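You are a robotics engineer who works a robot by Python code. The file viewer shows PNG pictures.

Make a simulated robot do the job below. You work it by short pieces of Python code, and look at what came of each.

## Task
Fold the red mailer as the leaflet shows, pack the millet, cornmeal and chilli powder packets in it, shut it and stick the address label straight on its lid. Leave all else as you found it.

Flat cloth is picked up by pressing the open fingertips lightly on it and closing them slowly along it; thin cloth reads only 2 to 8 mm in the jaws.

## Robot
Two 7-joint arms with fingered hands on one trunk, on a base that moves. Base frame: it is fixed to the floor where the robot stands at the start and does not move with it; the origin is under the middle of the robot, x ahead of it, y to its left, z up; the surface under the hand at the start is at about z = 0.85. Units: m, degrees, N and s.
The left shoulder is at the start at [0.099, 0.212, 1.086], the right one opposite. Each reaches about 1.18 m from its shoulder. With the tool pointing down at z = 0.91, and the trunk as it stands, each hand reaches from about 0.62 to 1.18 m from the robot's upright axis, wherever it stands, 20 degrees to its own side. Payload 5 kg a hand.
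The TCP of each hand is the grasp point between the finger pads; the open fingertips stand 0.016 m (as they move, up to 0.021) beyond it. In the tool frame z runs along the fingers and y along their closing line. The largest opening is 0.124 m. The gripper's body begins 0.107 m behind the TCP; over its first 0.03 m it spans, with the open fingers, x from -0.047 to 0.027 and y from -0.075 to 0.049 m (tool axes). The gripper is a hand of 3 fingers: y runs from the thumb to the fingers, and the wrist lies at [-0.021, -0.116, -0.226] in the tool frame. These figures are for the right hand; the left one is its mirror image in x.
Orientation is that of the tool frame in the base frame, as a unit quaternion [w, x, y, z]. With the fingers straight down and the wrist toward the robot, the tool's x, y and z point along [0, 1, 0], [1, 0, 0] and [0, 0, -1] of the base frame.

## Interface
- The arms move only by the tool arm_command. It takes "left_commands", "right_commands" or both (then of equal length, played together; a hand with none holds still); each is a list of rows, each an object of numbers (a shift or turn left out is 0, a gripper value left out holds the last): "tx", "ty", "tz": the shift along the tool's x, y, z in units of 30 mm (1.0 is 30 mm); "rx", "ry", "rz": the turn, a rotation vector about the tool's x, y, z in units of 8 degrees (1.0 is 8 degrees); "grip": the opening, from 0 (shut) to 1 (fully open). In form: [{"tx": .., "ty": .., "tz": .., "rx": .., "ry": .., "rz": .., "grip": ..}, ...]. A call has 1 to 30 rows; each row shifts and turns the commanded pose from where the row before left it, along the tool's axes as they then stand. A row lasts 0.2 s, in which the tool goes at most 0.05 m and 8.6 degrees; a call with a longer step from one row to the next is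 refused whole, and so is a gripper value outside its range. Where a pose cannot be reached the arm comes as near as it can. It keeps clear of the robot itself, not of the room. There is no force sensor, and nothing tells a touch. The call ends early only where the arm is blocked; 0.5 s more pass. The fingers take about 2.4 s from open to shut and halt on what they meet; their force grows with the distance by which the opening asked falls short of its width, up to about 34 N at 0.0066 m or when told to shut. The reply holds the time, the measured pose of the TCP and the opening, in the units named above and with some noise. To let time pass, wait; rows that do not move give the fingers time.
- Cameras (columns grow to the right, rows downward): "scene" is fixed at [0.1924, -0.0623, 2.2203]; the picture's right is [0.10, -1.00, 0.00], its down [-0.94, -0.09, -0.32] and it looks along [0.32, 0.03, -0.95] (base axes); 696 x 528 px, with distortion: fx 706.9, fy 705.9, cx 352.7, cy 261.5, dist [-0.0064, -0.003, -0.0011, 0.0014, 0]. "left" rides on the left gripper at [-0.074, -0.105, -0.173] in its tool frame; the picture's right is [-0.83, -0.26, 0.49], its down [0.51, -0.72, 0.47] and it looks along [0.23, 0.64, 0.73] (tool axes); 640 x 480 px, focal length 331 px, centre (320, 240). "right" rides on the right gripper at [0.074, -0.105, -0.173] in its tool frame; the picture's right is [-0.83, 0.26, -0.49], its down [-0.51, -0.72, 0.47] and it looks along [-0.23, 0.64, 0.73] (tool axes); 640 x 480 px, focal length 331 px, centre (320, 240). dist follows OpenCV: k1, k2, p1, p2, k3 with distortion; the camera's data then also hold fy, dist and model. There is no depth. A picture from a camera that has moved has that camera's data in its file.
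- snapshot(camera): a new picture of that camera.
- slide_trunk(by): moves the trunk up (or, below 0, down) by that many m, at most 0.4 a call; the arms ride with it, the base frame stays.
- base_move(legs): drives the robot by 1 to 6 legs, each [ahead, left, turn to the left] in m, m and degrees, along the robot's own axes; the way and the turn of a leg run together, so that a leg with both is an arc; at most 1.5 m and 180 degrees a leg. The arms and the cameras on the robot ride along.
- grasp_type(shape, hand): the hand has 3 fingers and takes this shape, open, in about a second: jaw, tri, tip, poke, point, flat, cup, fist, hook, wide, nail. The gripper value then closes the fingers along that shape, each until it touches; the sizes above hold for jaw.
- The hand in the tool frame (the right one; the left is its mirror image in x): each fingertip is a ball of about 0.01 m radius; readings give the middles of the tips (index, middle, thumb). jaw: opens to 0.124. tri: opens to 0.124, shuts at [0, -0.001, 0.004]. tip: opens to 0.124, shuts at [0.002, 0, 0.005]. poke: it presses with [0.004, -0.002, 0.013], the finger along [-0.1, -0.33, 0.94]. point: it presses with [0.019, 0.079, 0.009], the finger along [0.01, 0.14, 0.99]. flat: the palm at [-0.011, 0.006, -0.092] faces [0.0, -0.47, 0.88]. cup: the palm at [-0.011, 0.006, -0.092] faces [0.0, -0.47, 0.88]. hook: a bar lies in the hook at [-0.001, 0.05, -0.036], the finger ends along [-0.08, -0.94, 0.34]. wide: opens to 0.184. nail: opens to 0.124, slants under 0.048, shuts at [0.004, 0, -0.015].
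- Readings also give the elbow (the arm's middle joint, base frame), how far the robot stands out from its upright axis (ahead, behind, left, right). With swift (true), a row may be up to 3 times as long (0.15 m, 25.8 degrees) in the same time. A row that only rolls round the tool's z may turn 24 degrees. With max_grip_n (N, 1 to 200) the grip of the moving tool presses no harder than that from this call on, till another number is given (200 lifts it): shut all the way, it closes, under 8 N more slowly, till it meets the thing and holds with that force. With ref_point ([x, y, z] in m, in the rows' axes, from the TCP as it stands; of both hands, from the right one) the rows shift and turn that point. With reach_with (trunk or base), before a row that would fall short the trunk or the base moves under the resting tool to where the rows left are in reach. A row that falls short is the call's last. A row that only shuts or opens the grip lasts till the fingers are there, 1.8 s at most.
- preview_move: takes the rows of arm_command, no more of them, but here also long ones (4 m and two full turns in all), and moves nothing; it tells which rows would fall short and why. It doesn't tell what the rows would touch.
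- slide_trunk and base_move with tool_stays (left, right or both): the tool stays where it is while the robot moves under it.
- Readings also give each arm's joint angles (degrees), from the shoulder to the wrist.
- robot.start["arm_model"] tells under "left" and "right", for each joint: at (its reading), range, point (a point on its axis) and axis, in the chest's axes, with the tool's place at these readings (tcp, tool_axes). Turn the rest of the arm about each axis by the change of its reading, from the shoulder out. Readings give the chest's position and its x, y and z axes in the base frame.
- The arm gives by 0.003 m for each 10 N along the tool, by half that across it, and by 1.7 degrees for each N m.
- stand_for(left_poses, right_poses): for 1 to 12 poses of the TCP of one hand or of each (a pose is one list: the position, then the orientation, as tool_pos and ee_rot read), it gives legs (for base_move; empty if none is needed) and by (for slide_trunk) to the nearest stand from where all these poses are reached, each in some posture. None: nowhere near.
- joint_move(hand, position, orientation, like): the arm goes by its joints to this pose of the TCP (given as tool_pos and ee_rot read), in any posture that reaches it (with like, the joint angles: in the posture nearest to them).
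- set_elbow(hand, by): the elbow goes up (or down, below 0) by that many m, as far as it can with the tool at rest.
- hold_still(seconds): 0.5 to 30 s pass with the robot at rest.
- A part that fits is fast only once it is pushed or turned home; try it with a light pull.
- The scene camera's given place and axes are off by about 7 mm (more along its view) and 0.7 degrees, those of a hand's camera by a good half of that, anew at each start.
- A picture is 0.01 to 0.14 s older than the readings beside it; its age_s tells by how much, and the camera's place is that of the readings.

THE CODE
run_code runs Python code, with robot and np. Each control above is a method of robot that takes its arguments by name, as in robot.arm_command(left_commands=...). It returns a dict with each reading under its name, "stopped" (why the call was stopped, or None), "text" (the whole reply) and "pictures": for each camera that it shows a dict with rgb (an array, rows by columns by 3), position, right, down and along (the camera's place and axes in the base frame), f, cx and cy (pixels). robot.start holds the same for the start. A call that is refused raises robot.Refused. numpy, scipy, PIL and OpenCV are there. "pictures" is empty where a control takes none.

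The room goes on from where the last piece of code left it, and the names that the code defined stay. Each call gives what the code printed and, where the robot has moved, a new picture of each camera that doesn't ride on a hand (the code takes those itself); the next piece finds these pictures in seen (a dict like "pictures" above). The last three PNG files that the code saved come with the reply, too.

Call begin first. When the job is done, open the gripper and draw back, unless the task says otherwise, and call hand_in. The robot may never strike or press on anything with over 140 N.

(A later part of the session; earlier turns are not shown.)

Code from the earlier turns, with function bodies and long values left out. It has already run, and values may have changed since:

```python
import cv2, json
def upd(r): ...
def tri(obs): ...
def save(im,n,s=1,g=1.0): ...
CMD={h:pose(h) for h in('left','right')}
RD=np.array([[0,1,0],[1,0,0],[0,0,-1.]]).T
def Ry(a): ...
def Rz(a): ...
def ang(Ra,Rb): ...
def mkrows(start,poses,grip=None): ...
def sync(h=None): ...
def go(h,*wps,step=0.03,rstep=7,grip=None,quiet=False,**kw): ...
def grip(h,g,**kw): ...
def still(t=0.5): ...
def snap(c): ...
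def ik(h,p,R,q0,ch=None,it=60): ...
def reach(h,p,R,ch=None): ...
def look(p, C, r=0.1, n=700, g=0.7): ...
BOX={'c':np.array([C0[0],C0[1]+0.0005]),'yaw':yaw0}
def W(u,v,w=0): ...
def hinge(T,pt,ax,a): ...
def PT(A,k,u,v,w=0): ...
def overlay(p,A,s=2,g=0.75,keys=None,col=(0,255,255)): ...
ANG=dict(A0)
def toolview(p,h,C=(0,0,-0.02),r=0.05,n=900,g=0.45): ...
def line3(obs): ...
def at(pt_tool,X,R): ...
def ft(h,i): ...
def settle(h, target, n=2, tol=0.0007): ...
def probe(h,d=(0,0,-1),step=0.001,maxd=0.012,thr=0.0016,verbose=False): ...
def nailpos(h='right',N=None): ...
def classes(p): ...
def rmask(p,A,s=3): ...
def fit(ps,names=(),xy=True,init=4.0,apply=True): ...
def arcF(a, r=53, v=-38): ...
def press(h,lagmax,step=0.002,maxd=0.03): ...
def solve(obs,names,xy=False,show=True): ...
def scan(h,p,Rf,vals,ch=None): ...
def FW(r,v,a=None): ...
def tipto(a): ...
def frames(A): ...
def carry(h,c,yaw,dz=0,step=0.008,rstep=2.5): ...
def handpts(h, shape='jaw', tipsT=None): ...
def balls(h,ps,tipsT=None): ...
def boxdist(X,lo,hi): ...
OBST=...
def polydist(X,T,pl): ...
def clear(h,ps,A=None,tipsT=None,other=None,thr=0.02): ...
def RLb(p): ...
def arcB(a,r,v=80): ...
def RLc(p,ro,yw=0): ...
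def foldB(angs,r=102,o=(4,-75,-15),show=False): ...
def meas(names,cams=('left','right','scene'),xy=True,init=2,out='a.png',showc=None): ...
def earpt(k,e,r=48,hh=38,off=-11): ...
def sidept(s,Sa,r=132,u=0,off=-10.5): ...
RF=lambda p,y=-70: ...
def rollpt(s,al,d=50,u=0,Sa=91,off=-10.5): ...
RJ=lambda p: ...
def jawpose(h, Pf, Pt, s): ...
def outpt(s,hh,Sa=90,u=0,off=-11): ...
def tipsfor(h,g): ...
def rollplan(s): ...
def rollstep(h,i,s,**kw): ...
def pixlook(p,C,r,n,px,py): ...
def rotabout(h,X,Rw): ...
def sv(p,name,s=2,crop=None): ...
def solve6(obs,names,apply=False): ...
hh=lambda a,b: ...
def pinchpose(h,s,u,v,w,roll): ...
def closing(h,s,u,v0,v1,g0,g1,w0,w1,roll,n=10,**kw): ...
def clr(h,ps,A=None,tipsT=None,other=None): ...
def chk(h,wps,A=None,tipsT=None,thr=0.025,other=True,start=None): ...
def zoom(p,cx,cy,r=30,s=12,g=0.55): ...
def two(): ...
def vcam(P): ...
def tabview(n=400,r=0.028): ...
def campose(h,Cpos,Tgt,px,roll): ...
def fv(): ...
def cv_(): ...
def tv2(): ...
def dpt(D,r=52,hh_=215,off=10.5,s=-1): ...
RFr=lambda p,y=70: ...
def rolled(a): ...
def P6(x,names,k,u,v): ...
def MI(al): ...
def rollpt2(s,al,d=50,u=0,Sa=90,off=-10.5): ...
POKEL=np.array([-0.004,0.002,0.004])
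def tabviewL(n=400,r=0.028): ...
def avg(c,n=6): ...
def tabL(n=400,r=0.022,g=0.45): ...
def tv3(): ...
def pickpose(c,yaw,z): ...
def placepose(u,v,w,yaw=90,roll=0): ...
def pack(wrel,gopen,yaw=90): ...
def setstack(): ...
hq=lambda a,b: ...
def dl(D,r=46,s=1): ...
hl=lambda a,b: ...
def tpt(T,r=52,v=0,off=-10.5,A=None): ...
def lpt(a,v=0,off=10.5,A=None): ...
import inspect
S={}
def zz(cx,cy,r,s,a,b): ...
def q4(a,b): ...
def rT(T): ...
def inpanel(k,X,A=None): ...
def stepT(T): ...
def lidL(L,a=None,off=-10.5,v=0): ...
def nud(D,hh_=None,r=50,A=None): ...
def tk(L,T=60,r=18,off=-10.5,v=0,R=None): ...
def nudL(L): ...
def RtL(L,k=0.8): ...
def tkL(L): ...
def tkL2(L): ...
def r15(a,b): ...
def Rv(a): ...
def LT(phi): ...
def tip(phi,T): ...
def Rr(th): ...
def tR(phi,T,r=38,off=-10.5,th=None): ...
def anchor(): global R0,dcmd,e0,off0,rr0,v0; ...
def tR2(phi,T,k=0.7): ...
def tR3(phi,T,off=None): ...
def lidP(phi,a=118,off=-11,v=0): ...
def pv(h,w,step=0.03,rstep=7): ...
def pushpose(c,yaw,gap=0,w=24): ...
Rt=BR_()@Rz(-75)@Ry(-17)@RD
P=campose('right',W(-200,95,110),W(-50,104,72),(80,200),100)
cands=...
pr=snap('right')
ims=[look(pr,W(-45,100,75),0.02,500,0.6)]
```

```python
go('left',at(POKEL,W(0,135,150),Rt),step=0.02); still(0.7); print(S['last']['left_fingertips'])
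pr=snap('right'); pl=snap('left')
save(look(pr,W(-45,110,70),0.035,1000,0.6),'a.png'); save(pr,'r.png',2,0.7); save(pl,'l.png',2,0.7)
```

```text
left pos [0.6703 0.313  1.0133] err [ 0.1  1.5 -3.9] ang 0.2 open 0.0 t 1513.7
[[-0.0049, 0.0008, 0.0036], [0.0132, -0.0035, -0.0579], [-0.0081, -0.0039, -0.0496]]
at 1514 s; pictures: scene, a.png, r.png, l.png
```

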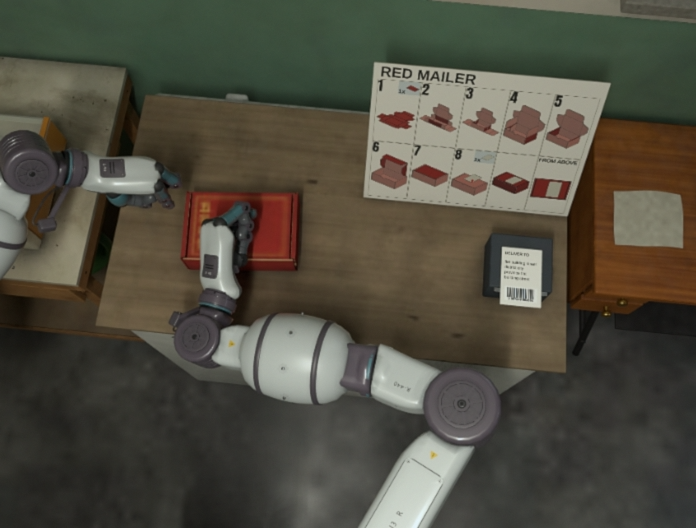

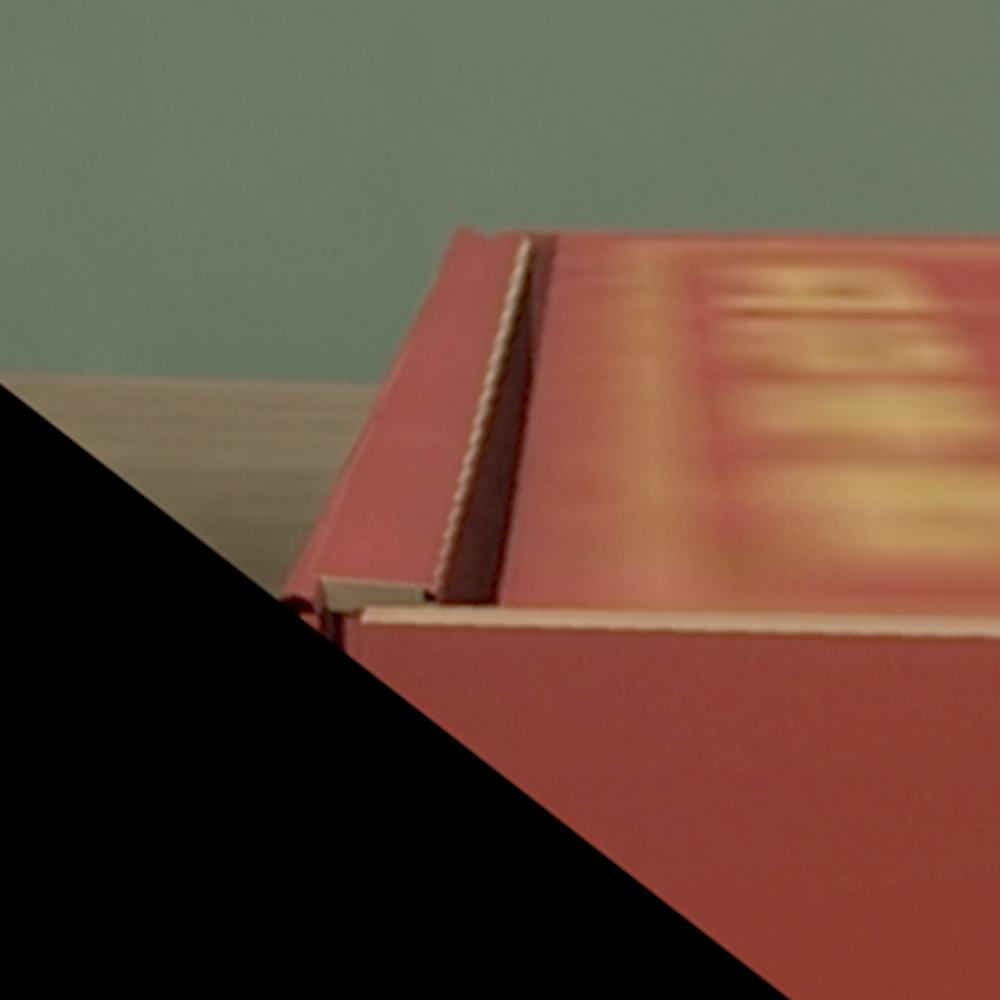

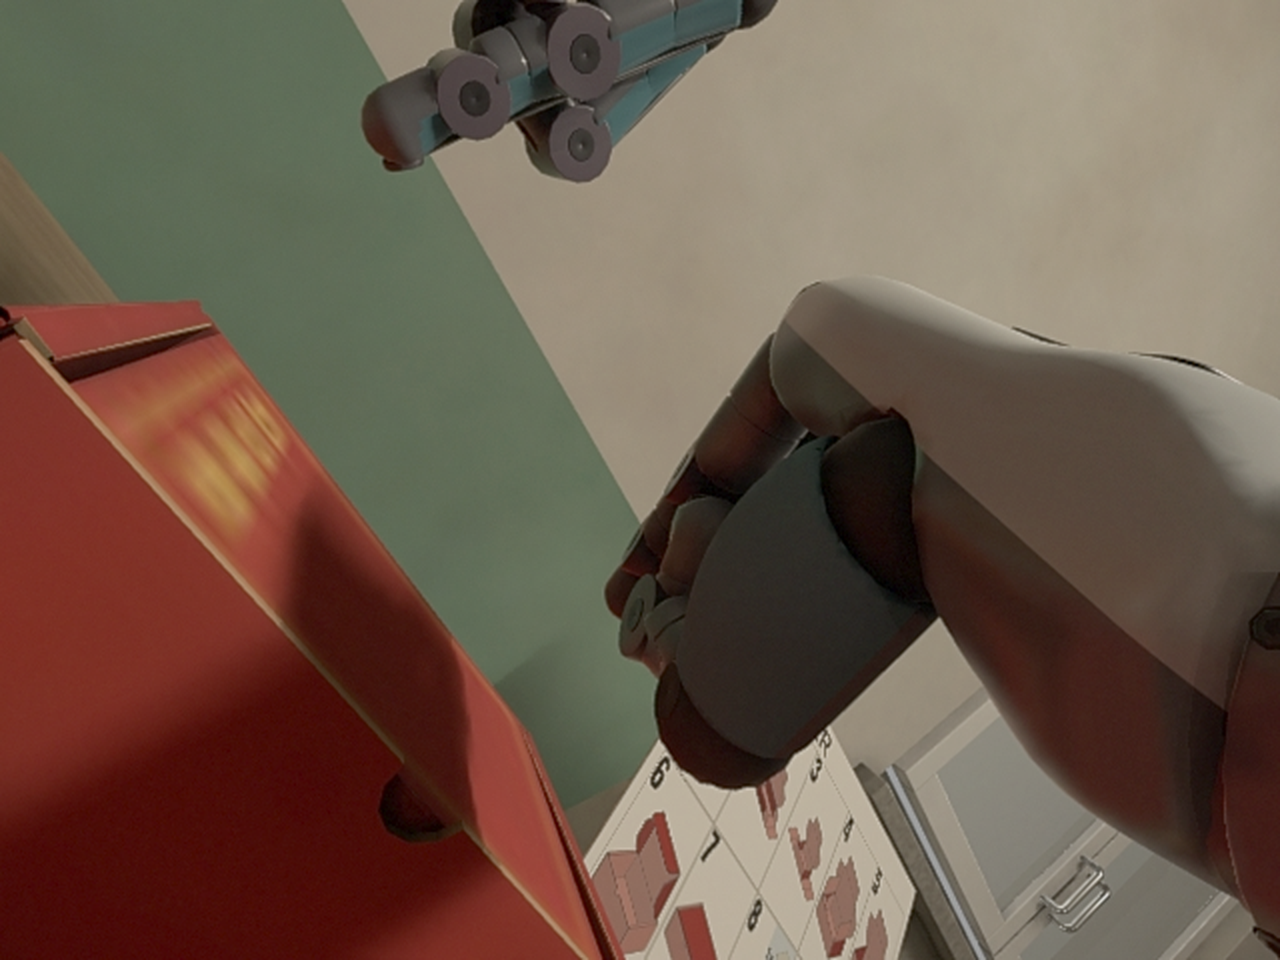

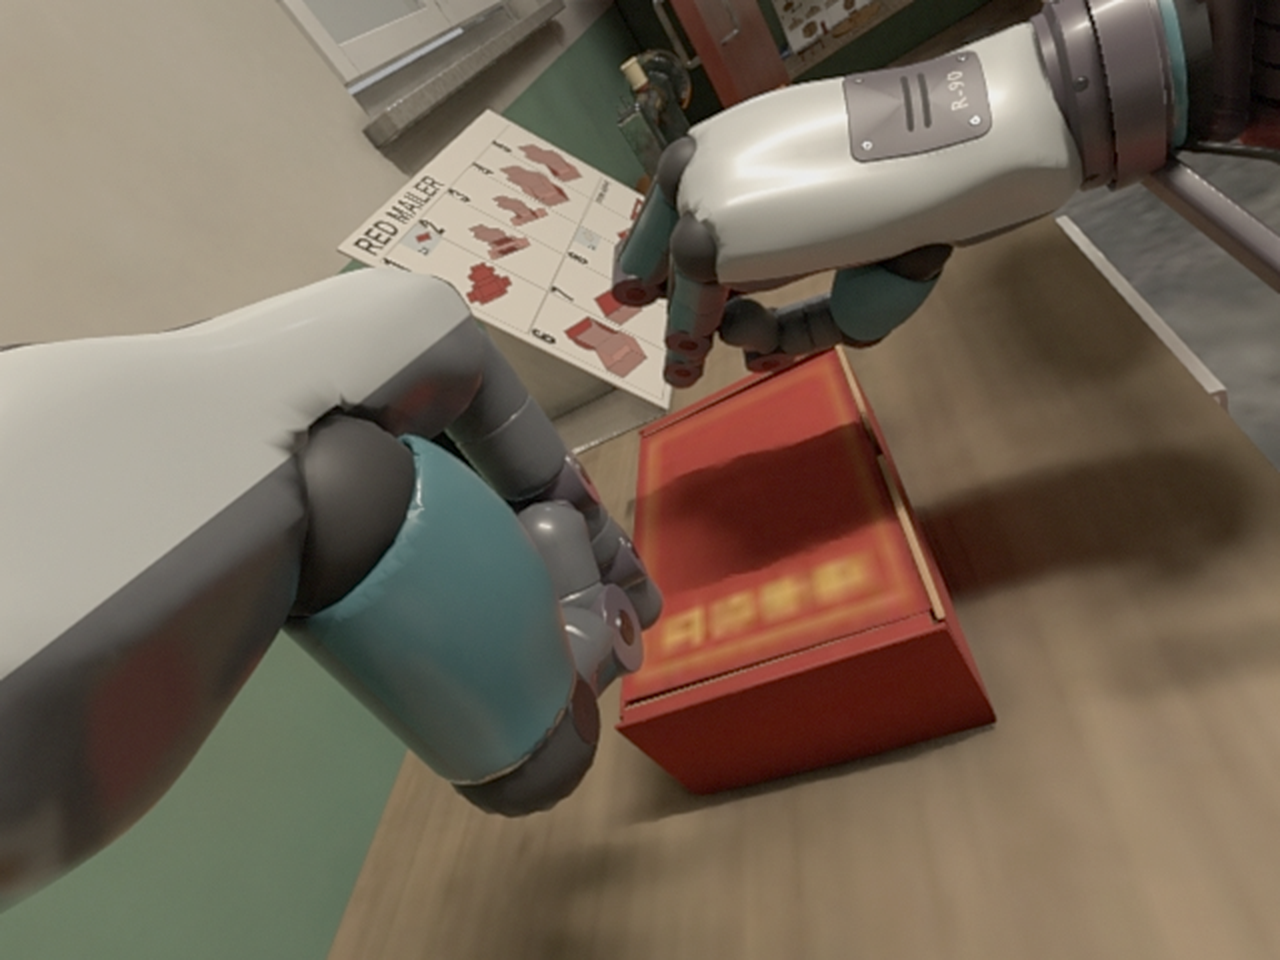

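```python
BOX['c']=BOX['c']+np.array([0.0,0.013]); BOX['yaw']=3.0
p,R=CMD['right']
w=[p+[0,-0.185,0.0]]
if chk('right',w,thr=0.05)>0.02 and pv('right',w):
    go('right',*w); still(0.7)
pr=snap('right')
save(look(pr,W(-45,-100,72),0.035,900,0.6),'a.png'); save(pr,'r.png',2,0.7)
```

```text
right path n=16: F:41(thumb1@0) Sr:43(thumb1@8) Mr:43(thumb1@7) Ir:43(thumb1@7) FEr:45(thumb1@7) L:46(thumb1@0) T:46(thumb1@0) hand:89(palm/index1@0)
every row is in reach
right pos [ 0.6573 -0.0337  1.0037] err [-2.2 -4.3  1.2] ang 0.4 open 0.0 t 1517.1
at 1518 s; pictures: scene, a.png, r.png
```

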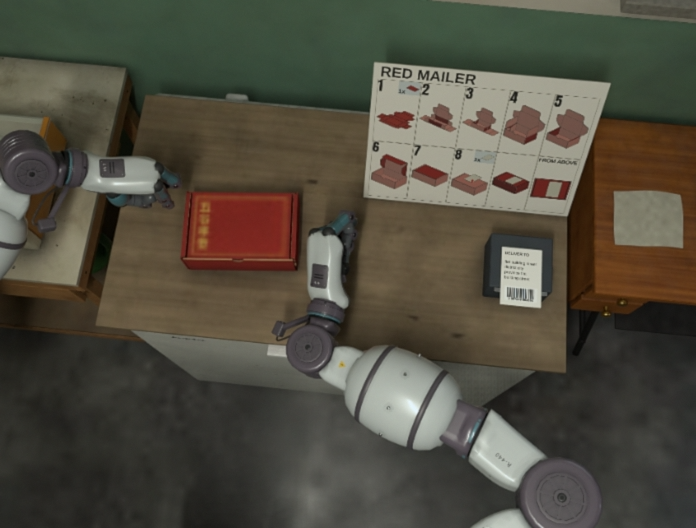

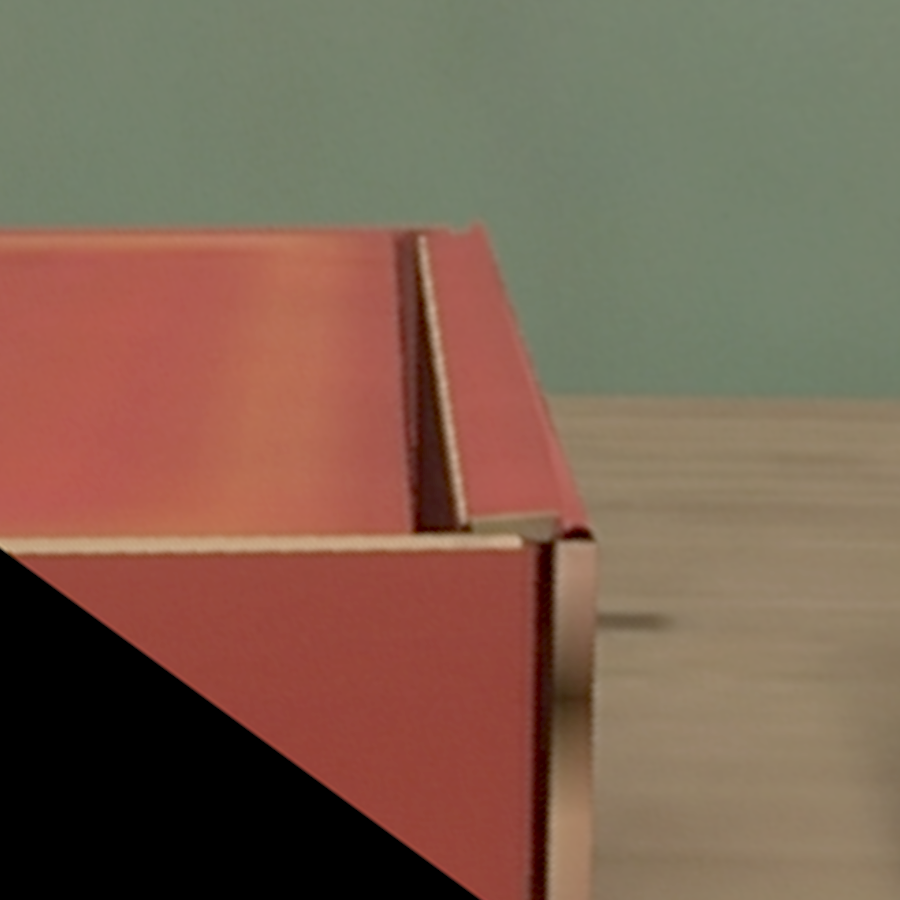

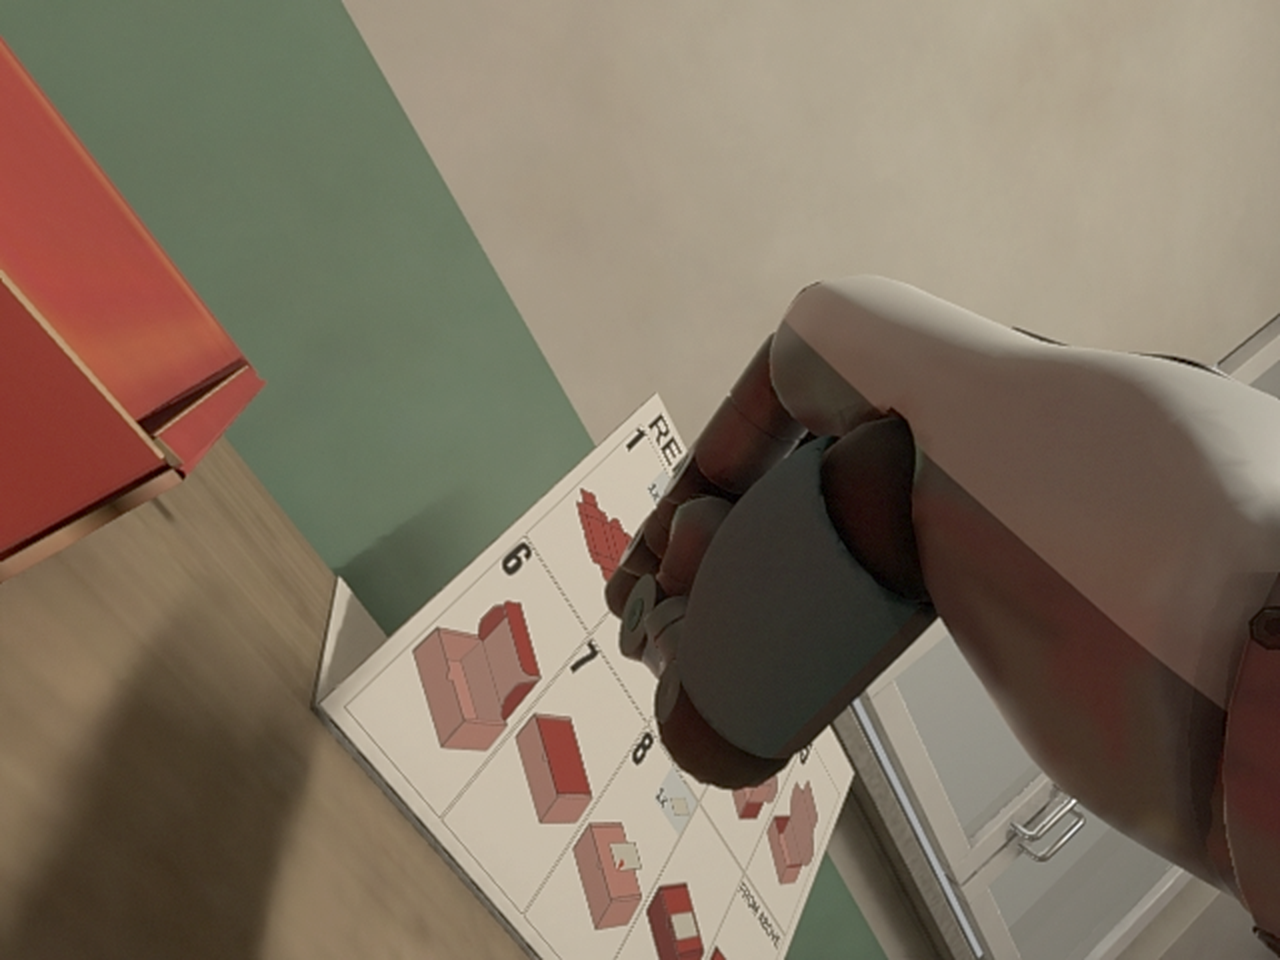

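```python
def multi(h,p,R,n=40):
    out=[]; rg=np.array(robot.start['arm_model'][h]['range']); rs=np.random.RandomState(1)
    for i in range(n):
        q,e,m=ik(h,np.array(p,float),R,rg[:,0]+(rg[:,1]-rg[:,0])*(0.15+0.7*rs.rand(7)),None)
        if e<0.002: out.append((round(float(m)),q.round(0).tolist()))
    return sorted(out,reverse=True)
for nm,R_ in (('thumb below',Ry(-85)@RD),('thumb on top',Ry(-85)@RD@Rz(180))):
    for p in ((0.556,-0.357,0.936),(0.615,0.16,0.96)):
        o=multi('right',p,R_,16); print(nm,p,o[:1],o[len(o)//2:len(o)//2+1],len(o))
print(S['last']['right_joint angles'])
```

```text
thumb below (0.556, -0.357, 0.936) [(38, [43.0, 19.0, 35.0, 106.0, -67.0, 26.0, 97.0])] [(38, [-15.0, 94.0, 18.0, 106.0, 101.0, 68.0, -18.0])] 14
thumb below (0.615, 0.16, 0.96) [(26, [90.0, 39.0, -76.0, 118.0, -62.0, -74.0, 96.0])] [(4, [43.0, -19.0, -5.0, 118.0, 37.0, -6.0, -56.0])] 14
thumb on top (0.556, -0.357, 0.936) [(28, [42.0, 61.0, 15.0, 116.0, -123.0, 74.0, 16.0])] [(12, [20.0, 135.0, -20.0, 116.0, -13.0, -8.0, -36.0])] 15
thumb on top (0.615, 0.16, 0.96) [(24, [122.0, 36.0, -83.0, 120.0, -139.0, 89.0, 82.0])] [(0, [-32.0, 147.0, 68.0, 120.0, -130.0, 72.0, 98.0])] 10
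[134.5, 55.3, -105.5, 122.9, -6.3, -77.7, 73.9]
at 1518 s; pictures: none, as the robot has not moved
```

```python
def camsearch(h,Cs,T,pxs,amax=110,cmin=0.03,n=8):
    best=[]
    for C in Cs:
      for px in pxs:
        for roll in range(-180,180,15):
            P=campose(h,C,T,px,roll); a=ang(P[1],CMD[h][1])
            if a>amax: continue
            c=clr(h,P,other=(CMD['left' if h=='right' else 'right'],)); k=min(c,key=lambda k:c[k][0])
            if c[k][0]<cmin: continue
            q,e,m=reach(h,*P)
            if e<0.002 and m>10: best.append((round(a),tuple(C),px,roll,float(m),k,round(c[k][0]*1000),P[0].round(2).tolist()))
    best.sort()
    for b in best[:n]: print(b)
    return best
b=camsearch('right',[(0.47,-0.27,1.06),(0.45,-0.33,1.08),(0.5,-0.22,1.02)],(0.60,-0.357,0.935),[(130,330),(130,220),(180,120),(200,420)])
```

```text
(20, (0.5, -0.22, 1.02), (200, 420), -15, 36.1, 'label', 52, [0.66, -0.38, 1.01])
(22, (0.47, -0.27, 1.06), (200, 420), 15, 41.3, 'label', 51, [0.67, -0.37, 1.01])
(22, (0.47, -0.27, 1.06), (200, 420), 30, 40.3, 'label', 56, [0.65, -0.39, 1.01])
(24, (0.5, -0.22, 1.02), (200, 420), 0, 33.5, 'label', 46, [0.64, -0.4, 1.02])
(25, (0.45, -0.33, 1.08), (130, 330), 90, 40.6, 'printer', 63, [0.64, -0.43, 1.01])
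(25, (0.47, -0.27, 1.06), (130, 330), 45, 39.8, 'label', 69, [0.64, -0.41, 1.02])
(25, (0.47, -0.27, 1.06), (130, 330), 60, 37.6, 'printer', 65, [0.62, -0.43, 1.02])
(26, (0.5, -0.22, 1.02), (200, 420), -30, 38.8, 'label', 46, [0.67, -0.36, 1.0])
at 1518 s; pictures: none, as the robot has not moved
```

```python
P=campose('right',(0.47,-0.27,1.06),(0.60,-0.357,0.935),(130,330),45)
w=[(np.array([0.63,-0.2,1.05]),P[1]),P]
if chk('right',w,thr=0.09)>0.03 and pv('right',w):
    go('right',*w); still(0.7)
pA=snap('right')
save(pA,'r.png',2,0.8); save(look(pA,(0.60,-0.357,0.935),0.09,1000,0.8),'a.png')
```

```text
right path n=33: label:69(index2@32) printer:71(index2@32) hand:257(palm/middle1@0)
every row is in reach
right pos [ 0.6426 -0.413   1.0233] err [ 2.  -1.6 -1.1] ang 0.2 open 0.0 t 1521.2
at 1522 s; pictures: scene, r.png, a.png
```

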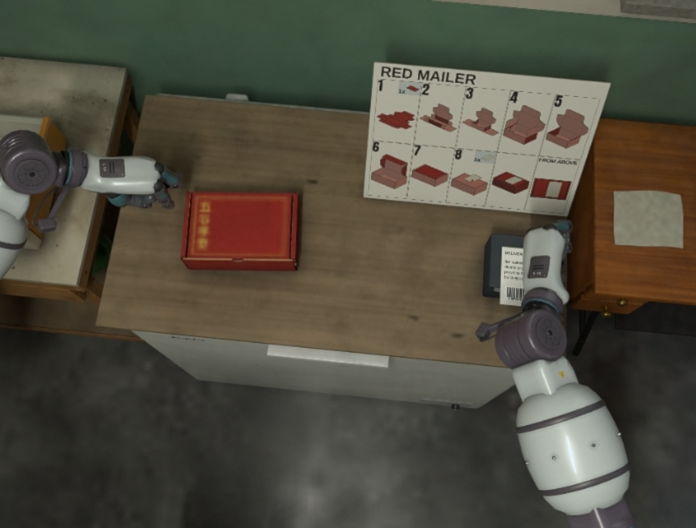

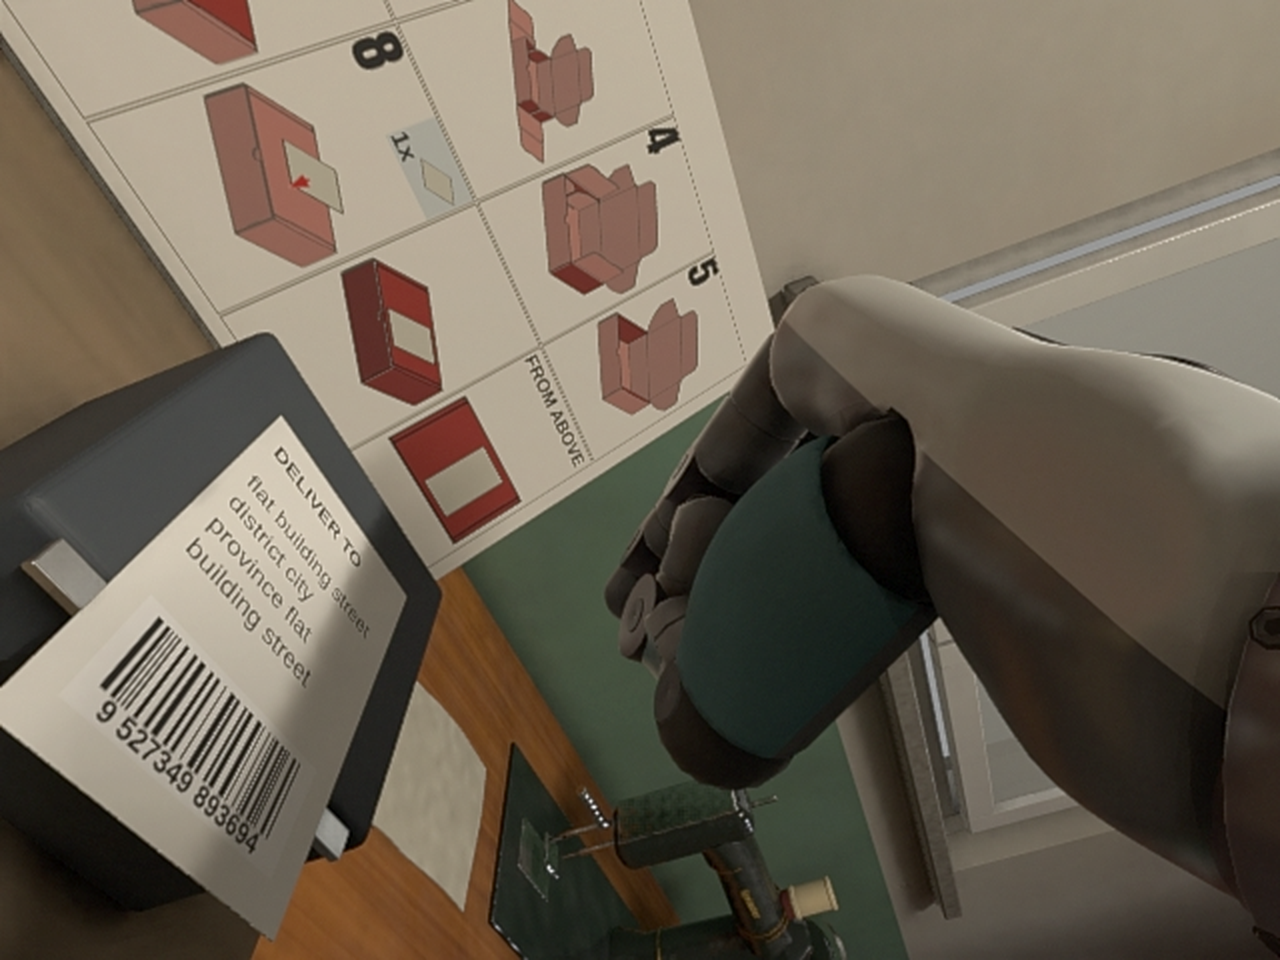

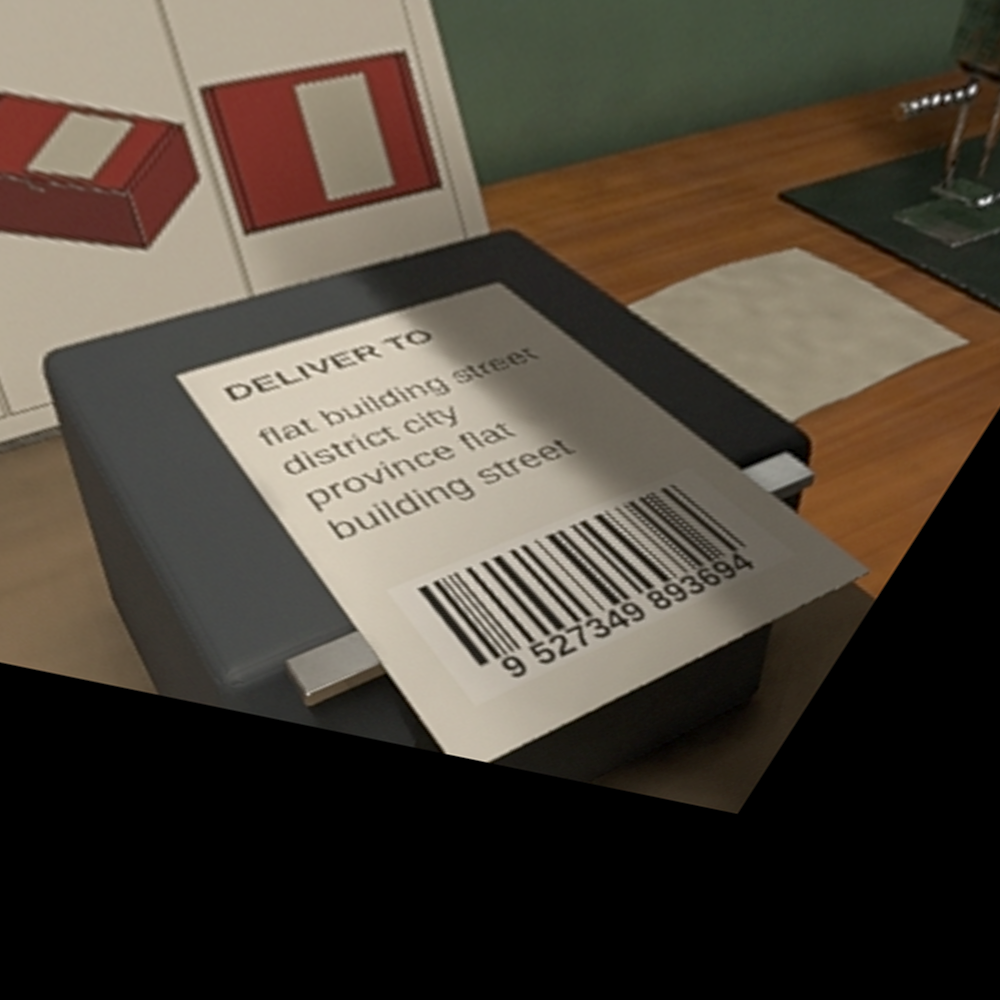

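```python
H=cv2.getPerspectiveTransform(np.float32([(201,88),(404,52),(441,187),(248,233)]),np.float32([(71.2,108.7),(71.2,-108.7),(-71.2,-108.7),(-71.2,108.7)]))
print(cv2.perspectiveTransform(np.float32([[(295,84),(362,72),(394,185),(329,201)]]),H)[0].round(1))
b=camsearch('right',[(0.45,-0.20,0.975),(0.48,-0.18,0.97),(0.43,-0.25,0.975)],(0.575,-0.357,0.935),[(130,330),(130,220),(180,120),(200,420)],cmin=0.035)
```

```text
[[ 59.4  16.3]
 [ 59.2 -56.9]
 [-58.  -56.6]
 [-58.8  17.7]]
(21, (0.45, -0.2, 0.975), (200, 420), -15, 26.3, 'label', 48, [0.62, -0.34, 1.02])
(22, (0.45, -0.2, 0.975), (200, 420), -30, 28.1, 'label', 47, [0.63, -0.33, 1.01])
(25, (0.43, -0.25, 0.975), (200, 420), 0, 30.4, 'label', 43, [0.63, -0.34, 1.01])
(25, (0.48, -0.18, 0.97), (200, 420), -45, 30.5, 'label', 47, [0.64, -0.34, 1.01])
(25, (0.48, -0.18, 0.97), (200, 420), -30, 28.0, 'label', 45, [0.62, -0.35, 1.02])
(26, (0.43, -0.25, 0.975), (130, 330), 30, 26.2, 'label', 67, [0.59, -0.4, 1.04])
(27, (0.43, -0.25, 0.975), (200, 420), 15, 29.8, 'label', 42, [0.62, -0.36, 1.02])
(29, (0.43, -0.25, 0.975), (130, 220), 60, 24.7, 'printer', 69, [0.54, -0.44, 1.02])
at 1522 s; pictures: none, as the robot has not moved
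```

```python
P=campose('right',(0.45,-0.20,0.975),(0.575,-0.357,0.935),(170,380),-5)
w=[P]
if chk('right',w,thr=0.09)>0.03 and pv('right',w):
    go('right',*w,step=0.02); still(0.7)
pB=snap('right')
save(pB,'r.png',2,0.8); save(look(pB,(0.59,-0.357,0.925),0.075,1000,0.6),'a.png')
ps=snap('scene'); save(zoom(ps,520,275,45,10,0.9),'b.png')
```

```text
right path n=6: label:59(thumb1@5) printer:69(thumb1@5) board:88(cam@5) hand:517(cam/middle1@5)
every row is in reach
right pos [ 0.5982 -0.3612  1.0324] err [ 0.4 -2.2  0.4] ang 0.3 open 0.0 t 1523.8
at 1524 s; pictures: scene, r.png, a.png, b.png
```

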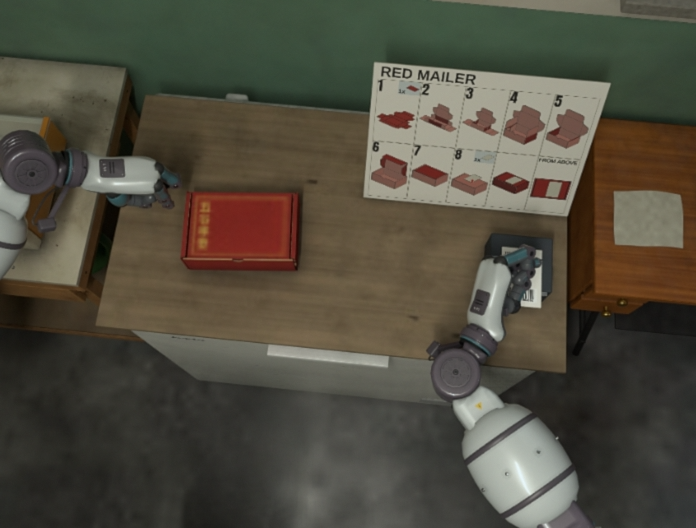

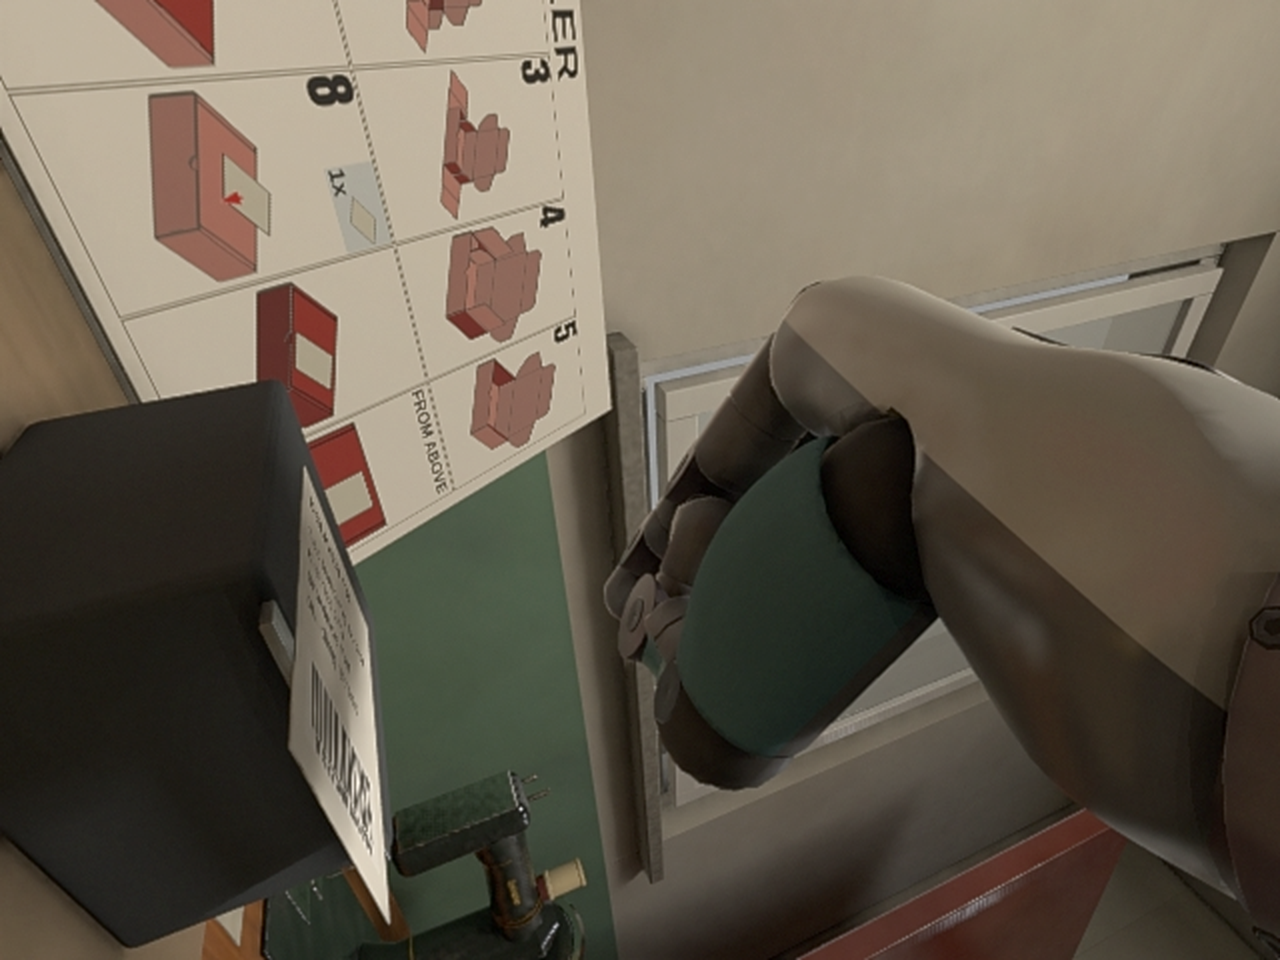

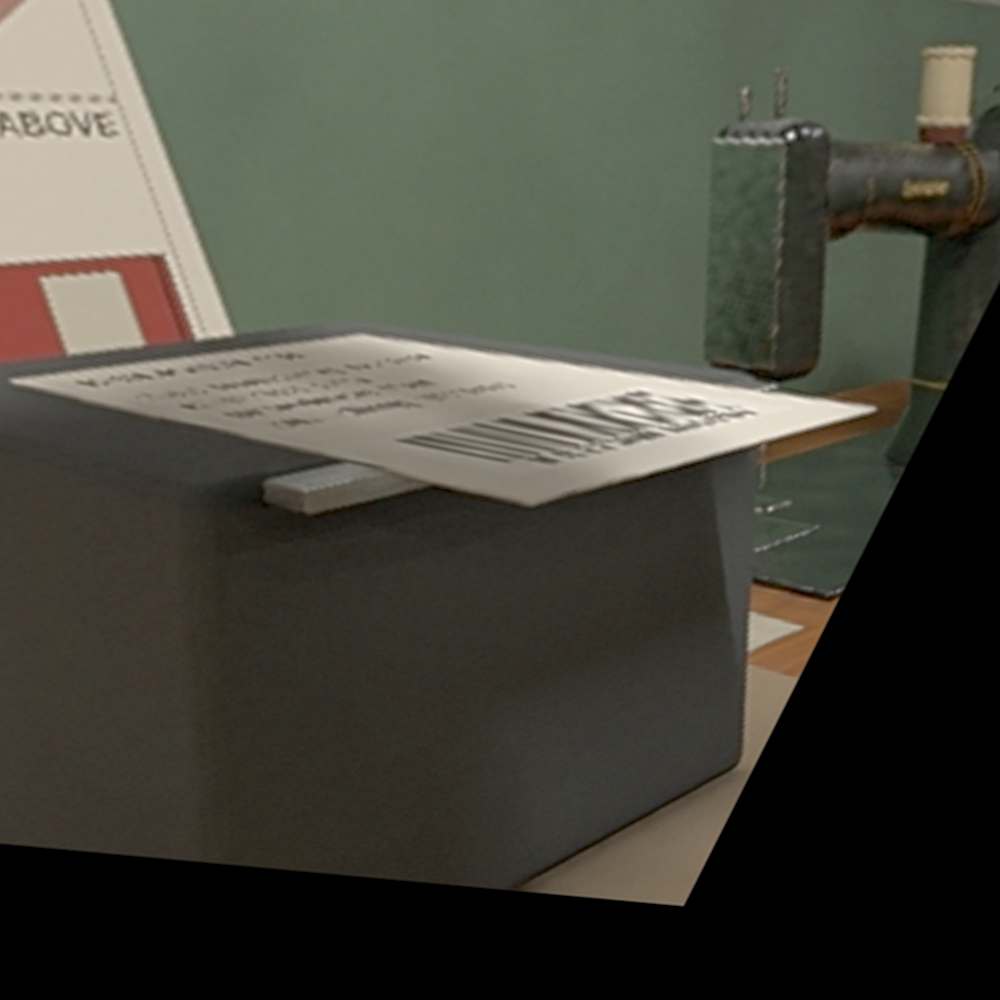

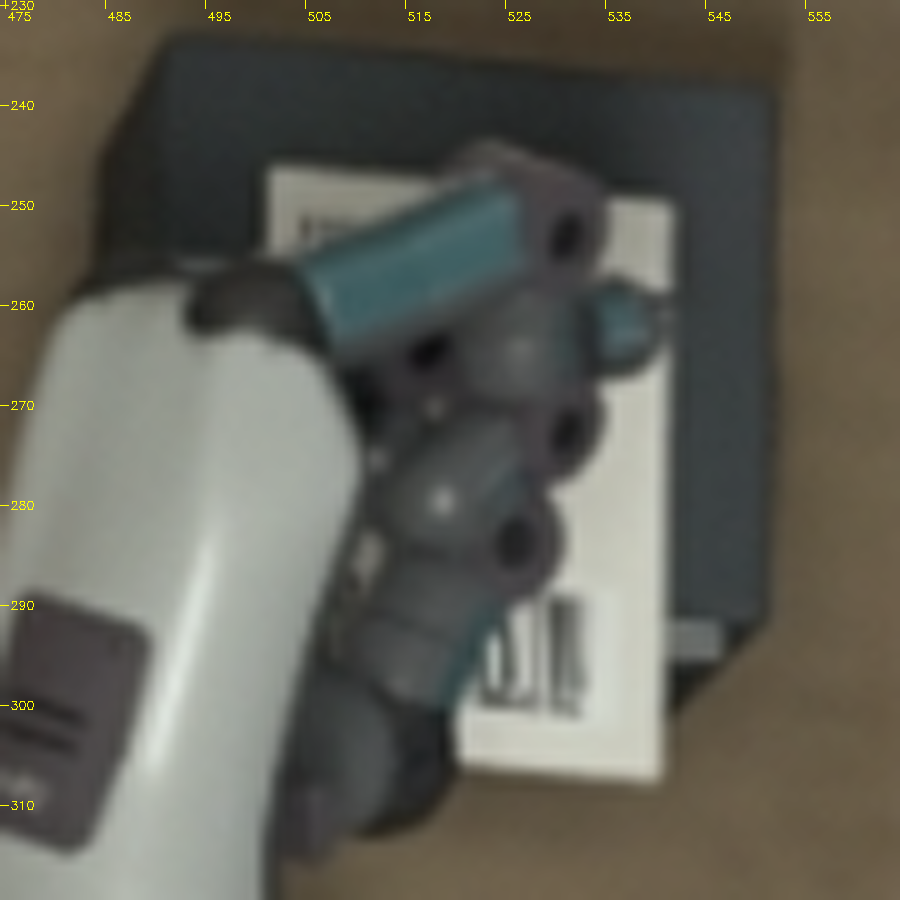

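```python
def z10(a,b): return zz(520,275,45,10,a,b)
pts={'FL':[(pA,hh(280,416)),(pB,hh(305,467)),(ps,z10(268,166))],
'FR':[(pA,hh(406,597)),(pB,hh(368,624)),(ps,z10(675,201))],
'NR':[(pA,hh(273,940)),(pB,hh(390,922)),(ps,z10(663,783))],
'NL':[(pA,hh(-17,708)),(pB,hh(289,746))],
'barL':[(pA,hh(33,561)),(pB,hh(271,622))],
'barLb':[(pA,hh(62,539)),(pB,hh(272,600))]}
LB={}
for k,o in pts.items():
    r=tri([(p,*px) for p,px in o]) if 'u,v' in inspect.getsource(tri) else tri(o)
    print(k,r); LB[k]=r
```

```text
FL (array([ 0.6631, -0.3199,  0.9396]), [[-0.8, -0.9], [-0.1, -0.3], [0.4, 0.0]])
FR (array([ 0.663 , -0.3964,  0.9394]), [[0.2, -1.3], [-0.1, 1.9], [-0.2, -0.3]])
NR (array([ 0.5482, -0.3942,  0.9392]), [[-0.4, 0.4], [0.2, 2.0], [-0.2, -0.6]])
NL (array([ 0.5508, -0.319 ,  0.9385]), [[0.4, -1.3], [-0.2, 1.1]])
barL (array([ 0.5753, -0.3074,  0.9378]), [[0.2, -1.0], [-0.3, 0.9]])
barLb (array([ 0.583 , -0.3077,  0.9375]), [[0.2, -1.1], [-0.3, 1.0]])
at 1524 s; pictures: none, as the robot has not moved
```

```python
OBST['printer']=([0.583,-0.425,0.86],[0.70,-0.29,0.938]); OBST['label']=([0.549,-0.396,0.937],[0.664,-0.319,0.941]); OBST['bar']=([0.575,-0.408,0.934],[0.585,-0.307,0.938])
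OBST['handle']=([0.41,-0.13,0.78],[0.46,0.16,0.83])
def Ru(t,yaw=0,roll=180): return Rz(yaw)@Ry(-90+t)@RD@Rz(roll)
print(Ru(5).round(2))
print(S['last']['right_joint angles'])
for sg in (-1,1):
    w=[(np.array([0.50,-0.36,1.08]),Ru(10,0,0)),(np.array([0.49,-0.36,1.08]),Ru(10,0,sg*90)),(np.array([0.48,-0.357,1.03]),Ru(5,0,sg*179)),(np.array([0.50,-0.357,0.94]),Ru(5,0,sg*179.5)),(np.array([0.556,-0.357,0.94]),Ru(5,0,sg*180)),(np.array([0.52,-0.357,1.02]),Ru(5,0,sg*180)),(np.array([0.56,0.15,1.02]),Ru(15,3,sg*180)),(np.array([0.615,0.16,0.96]),Ru(18,3,sg*180))]
    print(sg); chk('right',w[:4],thr=0.05)
    t=robot.preview_move(right_commands=mkrows(CMD['right'],w,None))['text']; print(t[:400])
```

```text
[[ 0.   -0.09  1.  ]
 [-1.   -0.    0.  ]
 [ 0.   -1.   -0.09]]
[134.0, 80.7, -102.3, 118.8, -7.8, -67.4, 51.1]
-1
right path n=57: board:33(middle1@56) label:35(index2@56) hand:527(cam/middle1@0)
every row is in reach
right fingertips at the last pose, as now bent (base frame): [[0.618, 0.154, 0.959], [0.562, 0.169, 0.983], [0.568, 0.147, 0.98]]
1
right path n=57: board:33(middle1@56) label:35(index2@56) hand:527(cam/middle1@0)
right hand would fall short: row 7, 8 (row 7: joint 2, 6 at its end (1 is at the shoulder); short by 0.399 m and 9.0 degrees; another posture of the arm reaches the last pose; with reach_with the robot looks for a place from which the rows are in reach)
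right fingertips at the last pose, as now bent (base frame): [[0.618, 0.154, 0.959], [0.562, 0.169, 0.983], [0.568, 0.147, 0.98]]
at 1524 s; pictures: scene
```

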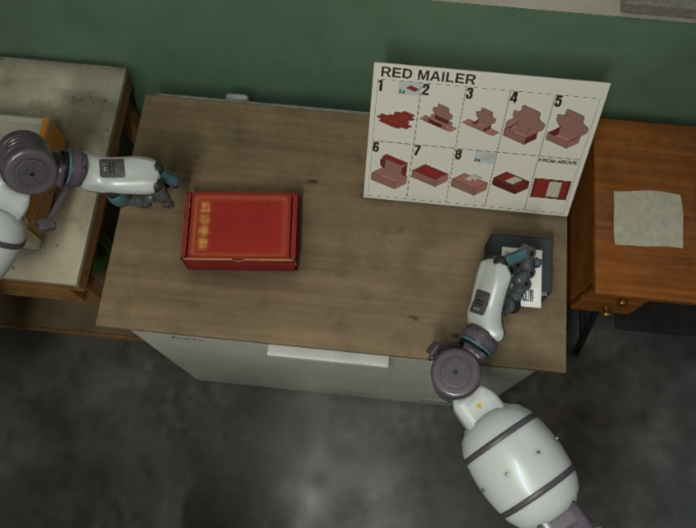

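```python
w=[(np.array([0.50,-0.36,1.08]),Ru(10,0,0)),(np.array([0.49,-0.36,1.08]),Ru(10,0,-90)),(np.array([0.47,-0.357,1.03]),Ru(5,0,-179))]
go('right',*w)
r=upd(robot.grasp_type(shape='jaw',hand='right')); still(1.0); sync('right')
grip('right',0.0,max_grip_n=8); still(0.5); print(S['last']['right_fingertips'])
grip('right',0.22); still(0.5)
print(S['last']['right_joint angles'],S['last']['right_elbow'])
pr=snap('right'); save(pr,'r.png',2,0.8)
```

```text
right pos [ 0.4697 -0.3581  1.0304] err [-0.3 -1.1  0.4] ang 0.2 open 0.0 t 1533.7
right opening 0.0377 [[0.0096, 0.0691, 0.0044], [-0.0162, 0.0051, 0.0044], [0.0006, -0.0195, 0.0041]]
[[0.0096, 0.0691, 0.0044], [-0.0162, 0.0051, 0.0044], [-0.0004, -0.0163, 0.0041]]
right opening 0.0467 [[0.0088, 0.0576, 0.0051], [-0.0165, 0.0221, 0.0048], [-0.0003, -0.0246, 0.0044]]
[40.0, 140.4, -32.6, 124.2, -149.7, -0.4, 100.7] [-0.0885, -0.3195, 1.4463]
at 1543 s; pictures: scene, r.png
```

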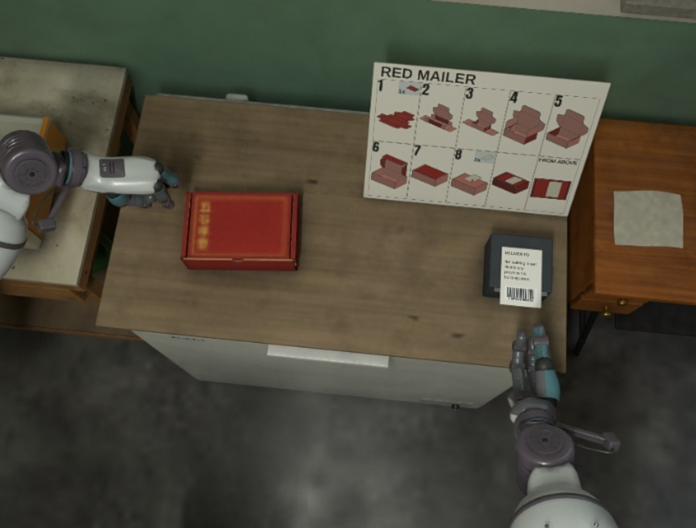

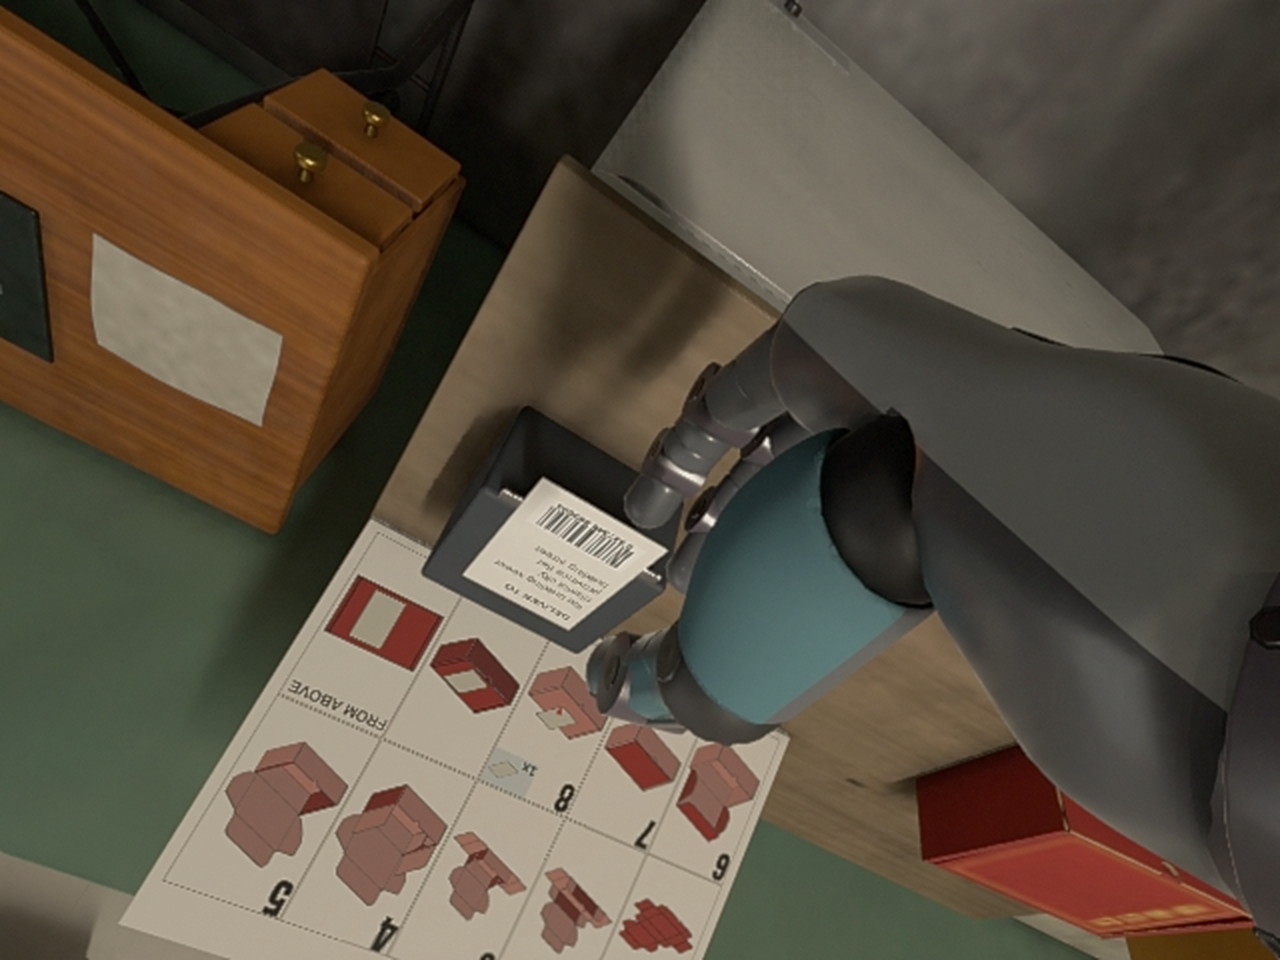

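```python
grip('right',1.0,max_grip_n=30); still(0.7); print(S['last']['right_fingertips'])
grip('right',0.5); still(0.5); print(S['last']['right_fingertips'])
grip('right',0.2); still(0.5); print(S['last']['right_fingertips'])
grip('right',0.0); still(0.7); print(S['last']['right_fingertips'])
pr=snap('right'); save(pr,'r.png',2,0.8)
grip('right',0.2); still(0.7); print(S['last']['right_fingertips'])
```

```text
right opening 0.1188 [[0.0092, 0.0722, 0.0038], [-0.0166, 0.0708, 0.0052], [-0.0002, -0.0723, 0.0026]]
[[0.0092, 0.0722, 0.0038], [-0.0166, 0.0708, 0.0052], [-0.0002, -0.0723, 0.0026]]
right opening 0.062 [[0.0079, 0.04, 0.0056], [-0.0159, 0.0402, 0.005], [-0.0002, -0.0404, 0.0029]]
[[0.0079, 0.04, 0.0056], [-0.0159, 0.0402, 0.005], [0.0001, -0.0418, 0.0034]]
right opening 0.0264 [[0.0087, 0.0212, 0.0042], [-0.016, 0.0218, 0.0043], [0.0002, -0.0223, 0.0026]]
[[0.0079, 0.0225, 0.0056], [-0.0157, 0.0216, 0.0055], [0.0, -0.0227, 0.004]]
right opening 0.0 [[0.0082, 0.0076, 0.0044], [-0.0158, 0.006, 0.0054], [0.0001, -0.0099, 0.0047]]
[[0.0067, 0.0064, 0.0052], [-0.0147, 0.0012, 0.003], [-0.0004, -0.0053, 0.002]]
right opening 0.0234 [[0.0092, 0.0221, 0.0049], [-0.0142, 0.0217, 0.0048], [0.001, -0.0232, 0.004]]
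[[0.0092, 0.0221, 0.0049], [-0.0142, 0.0217, 0.0048], [0.001, -0.0232, 0.004]]
at 1555 s; pictures: scene, r.png
```

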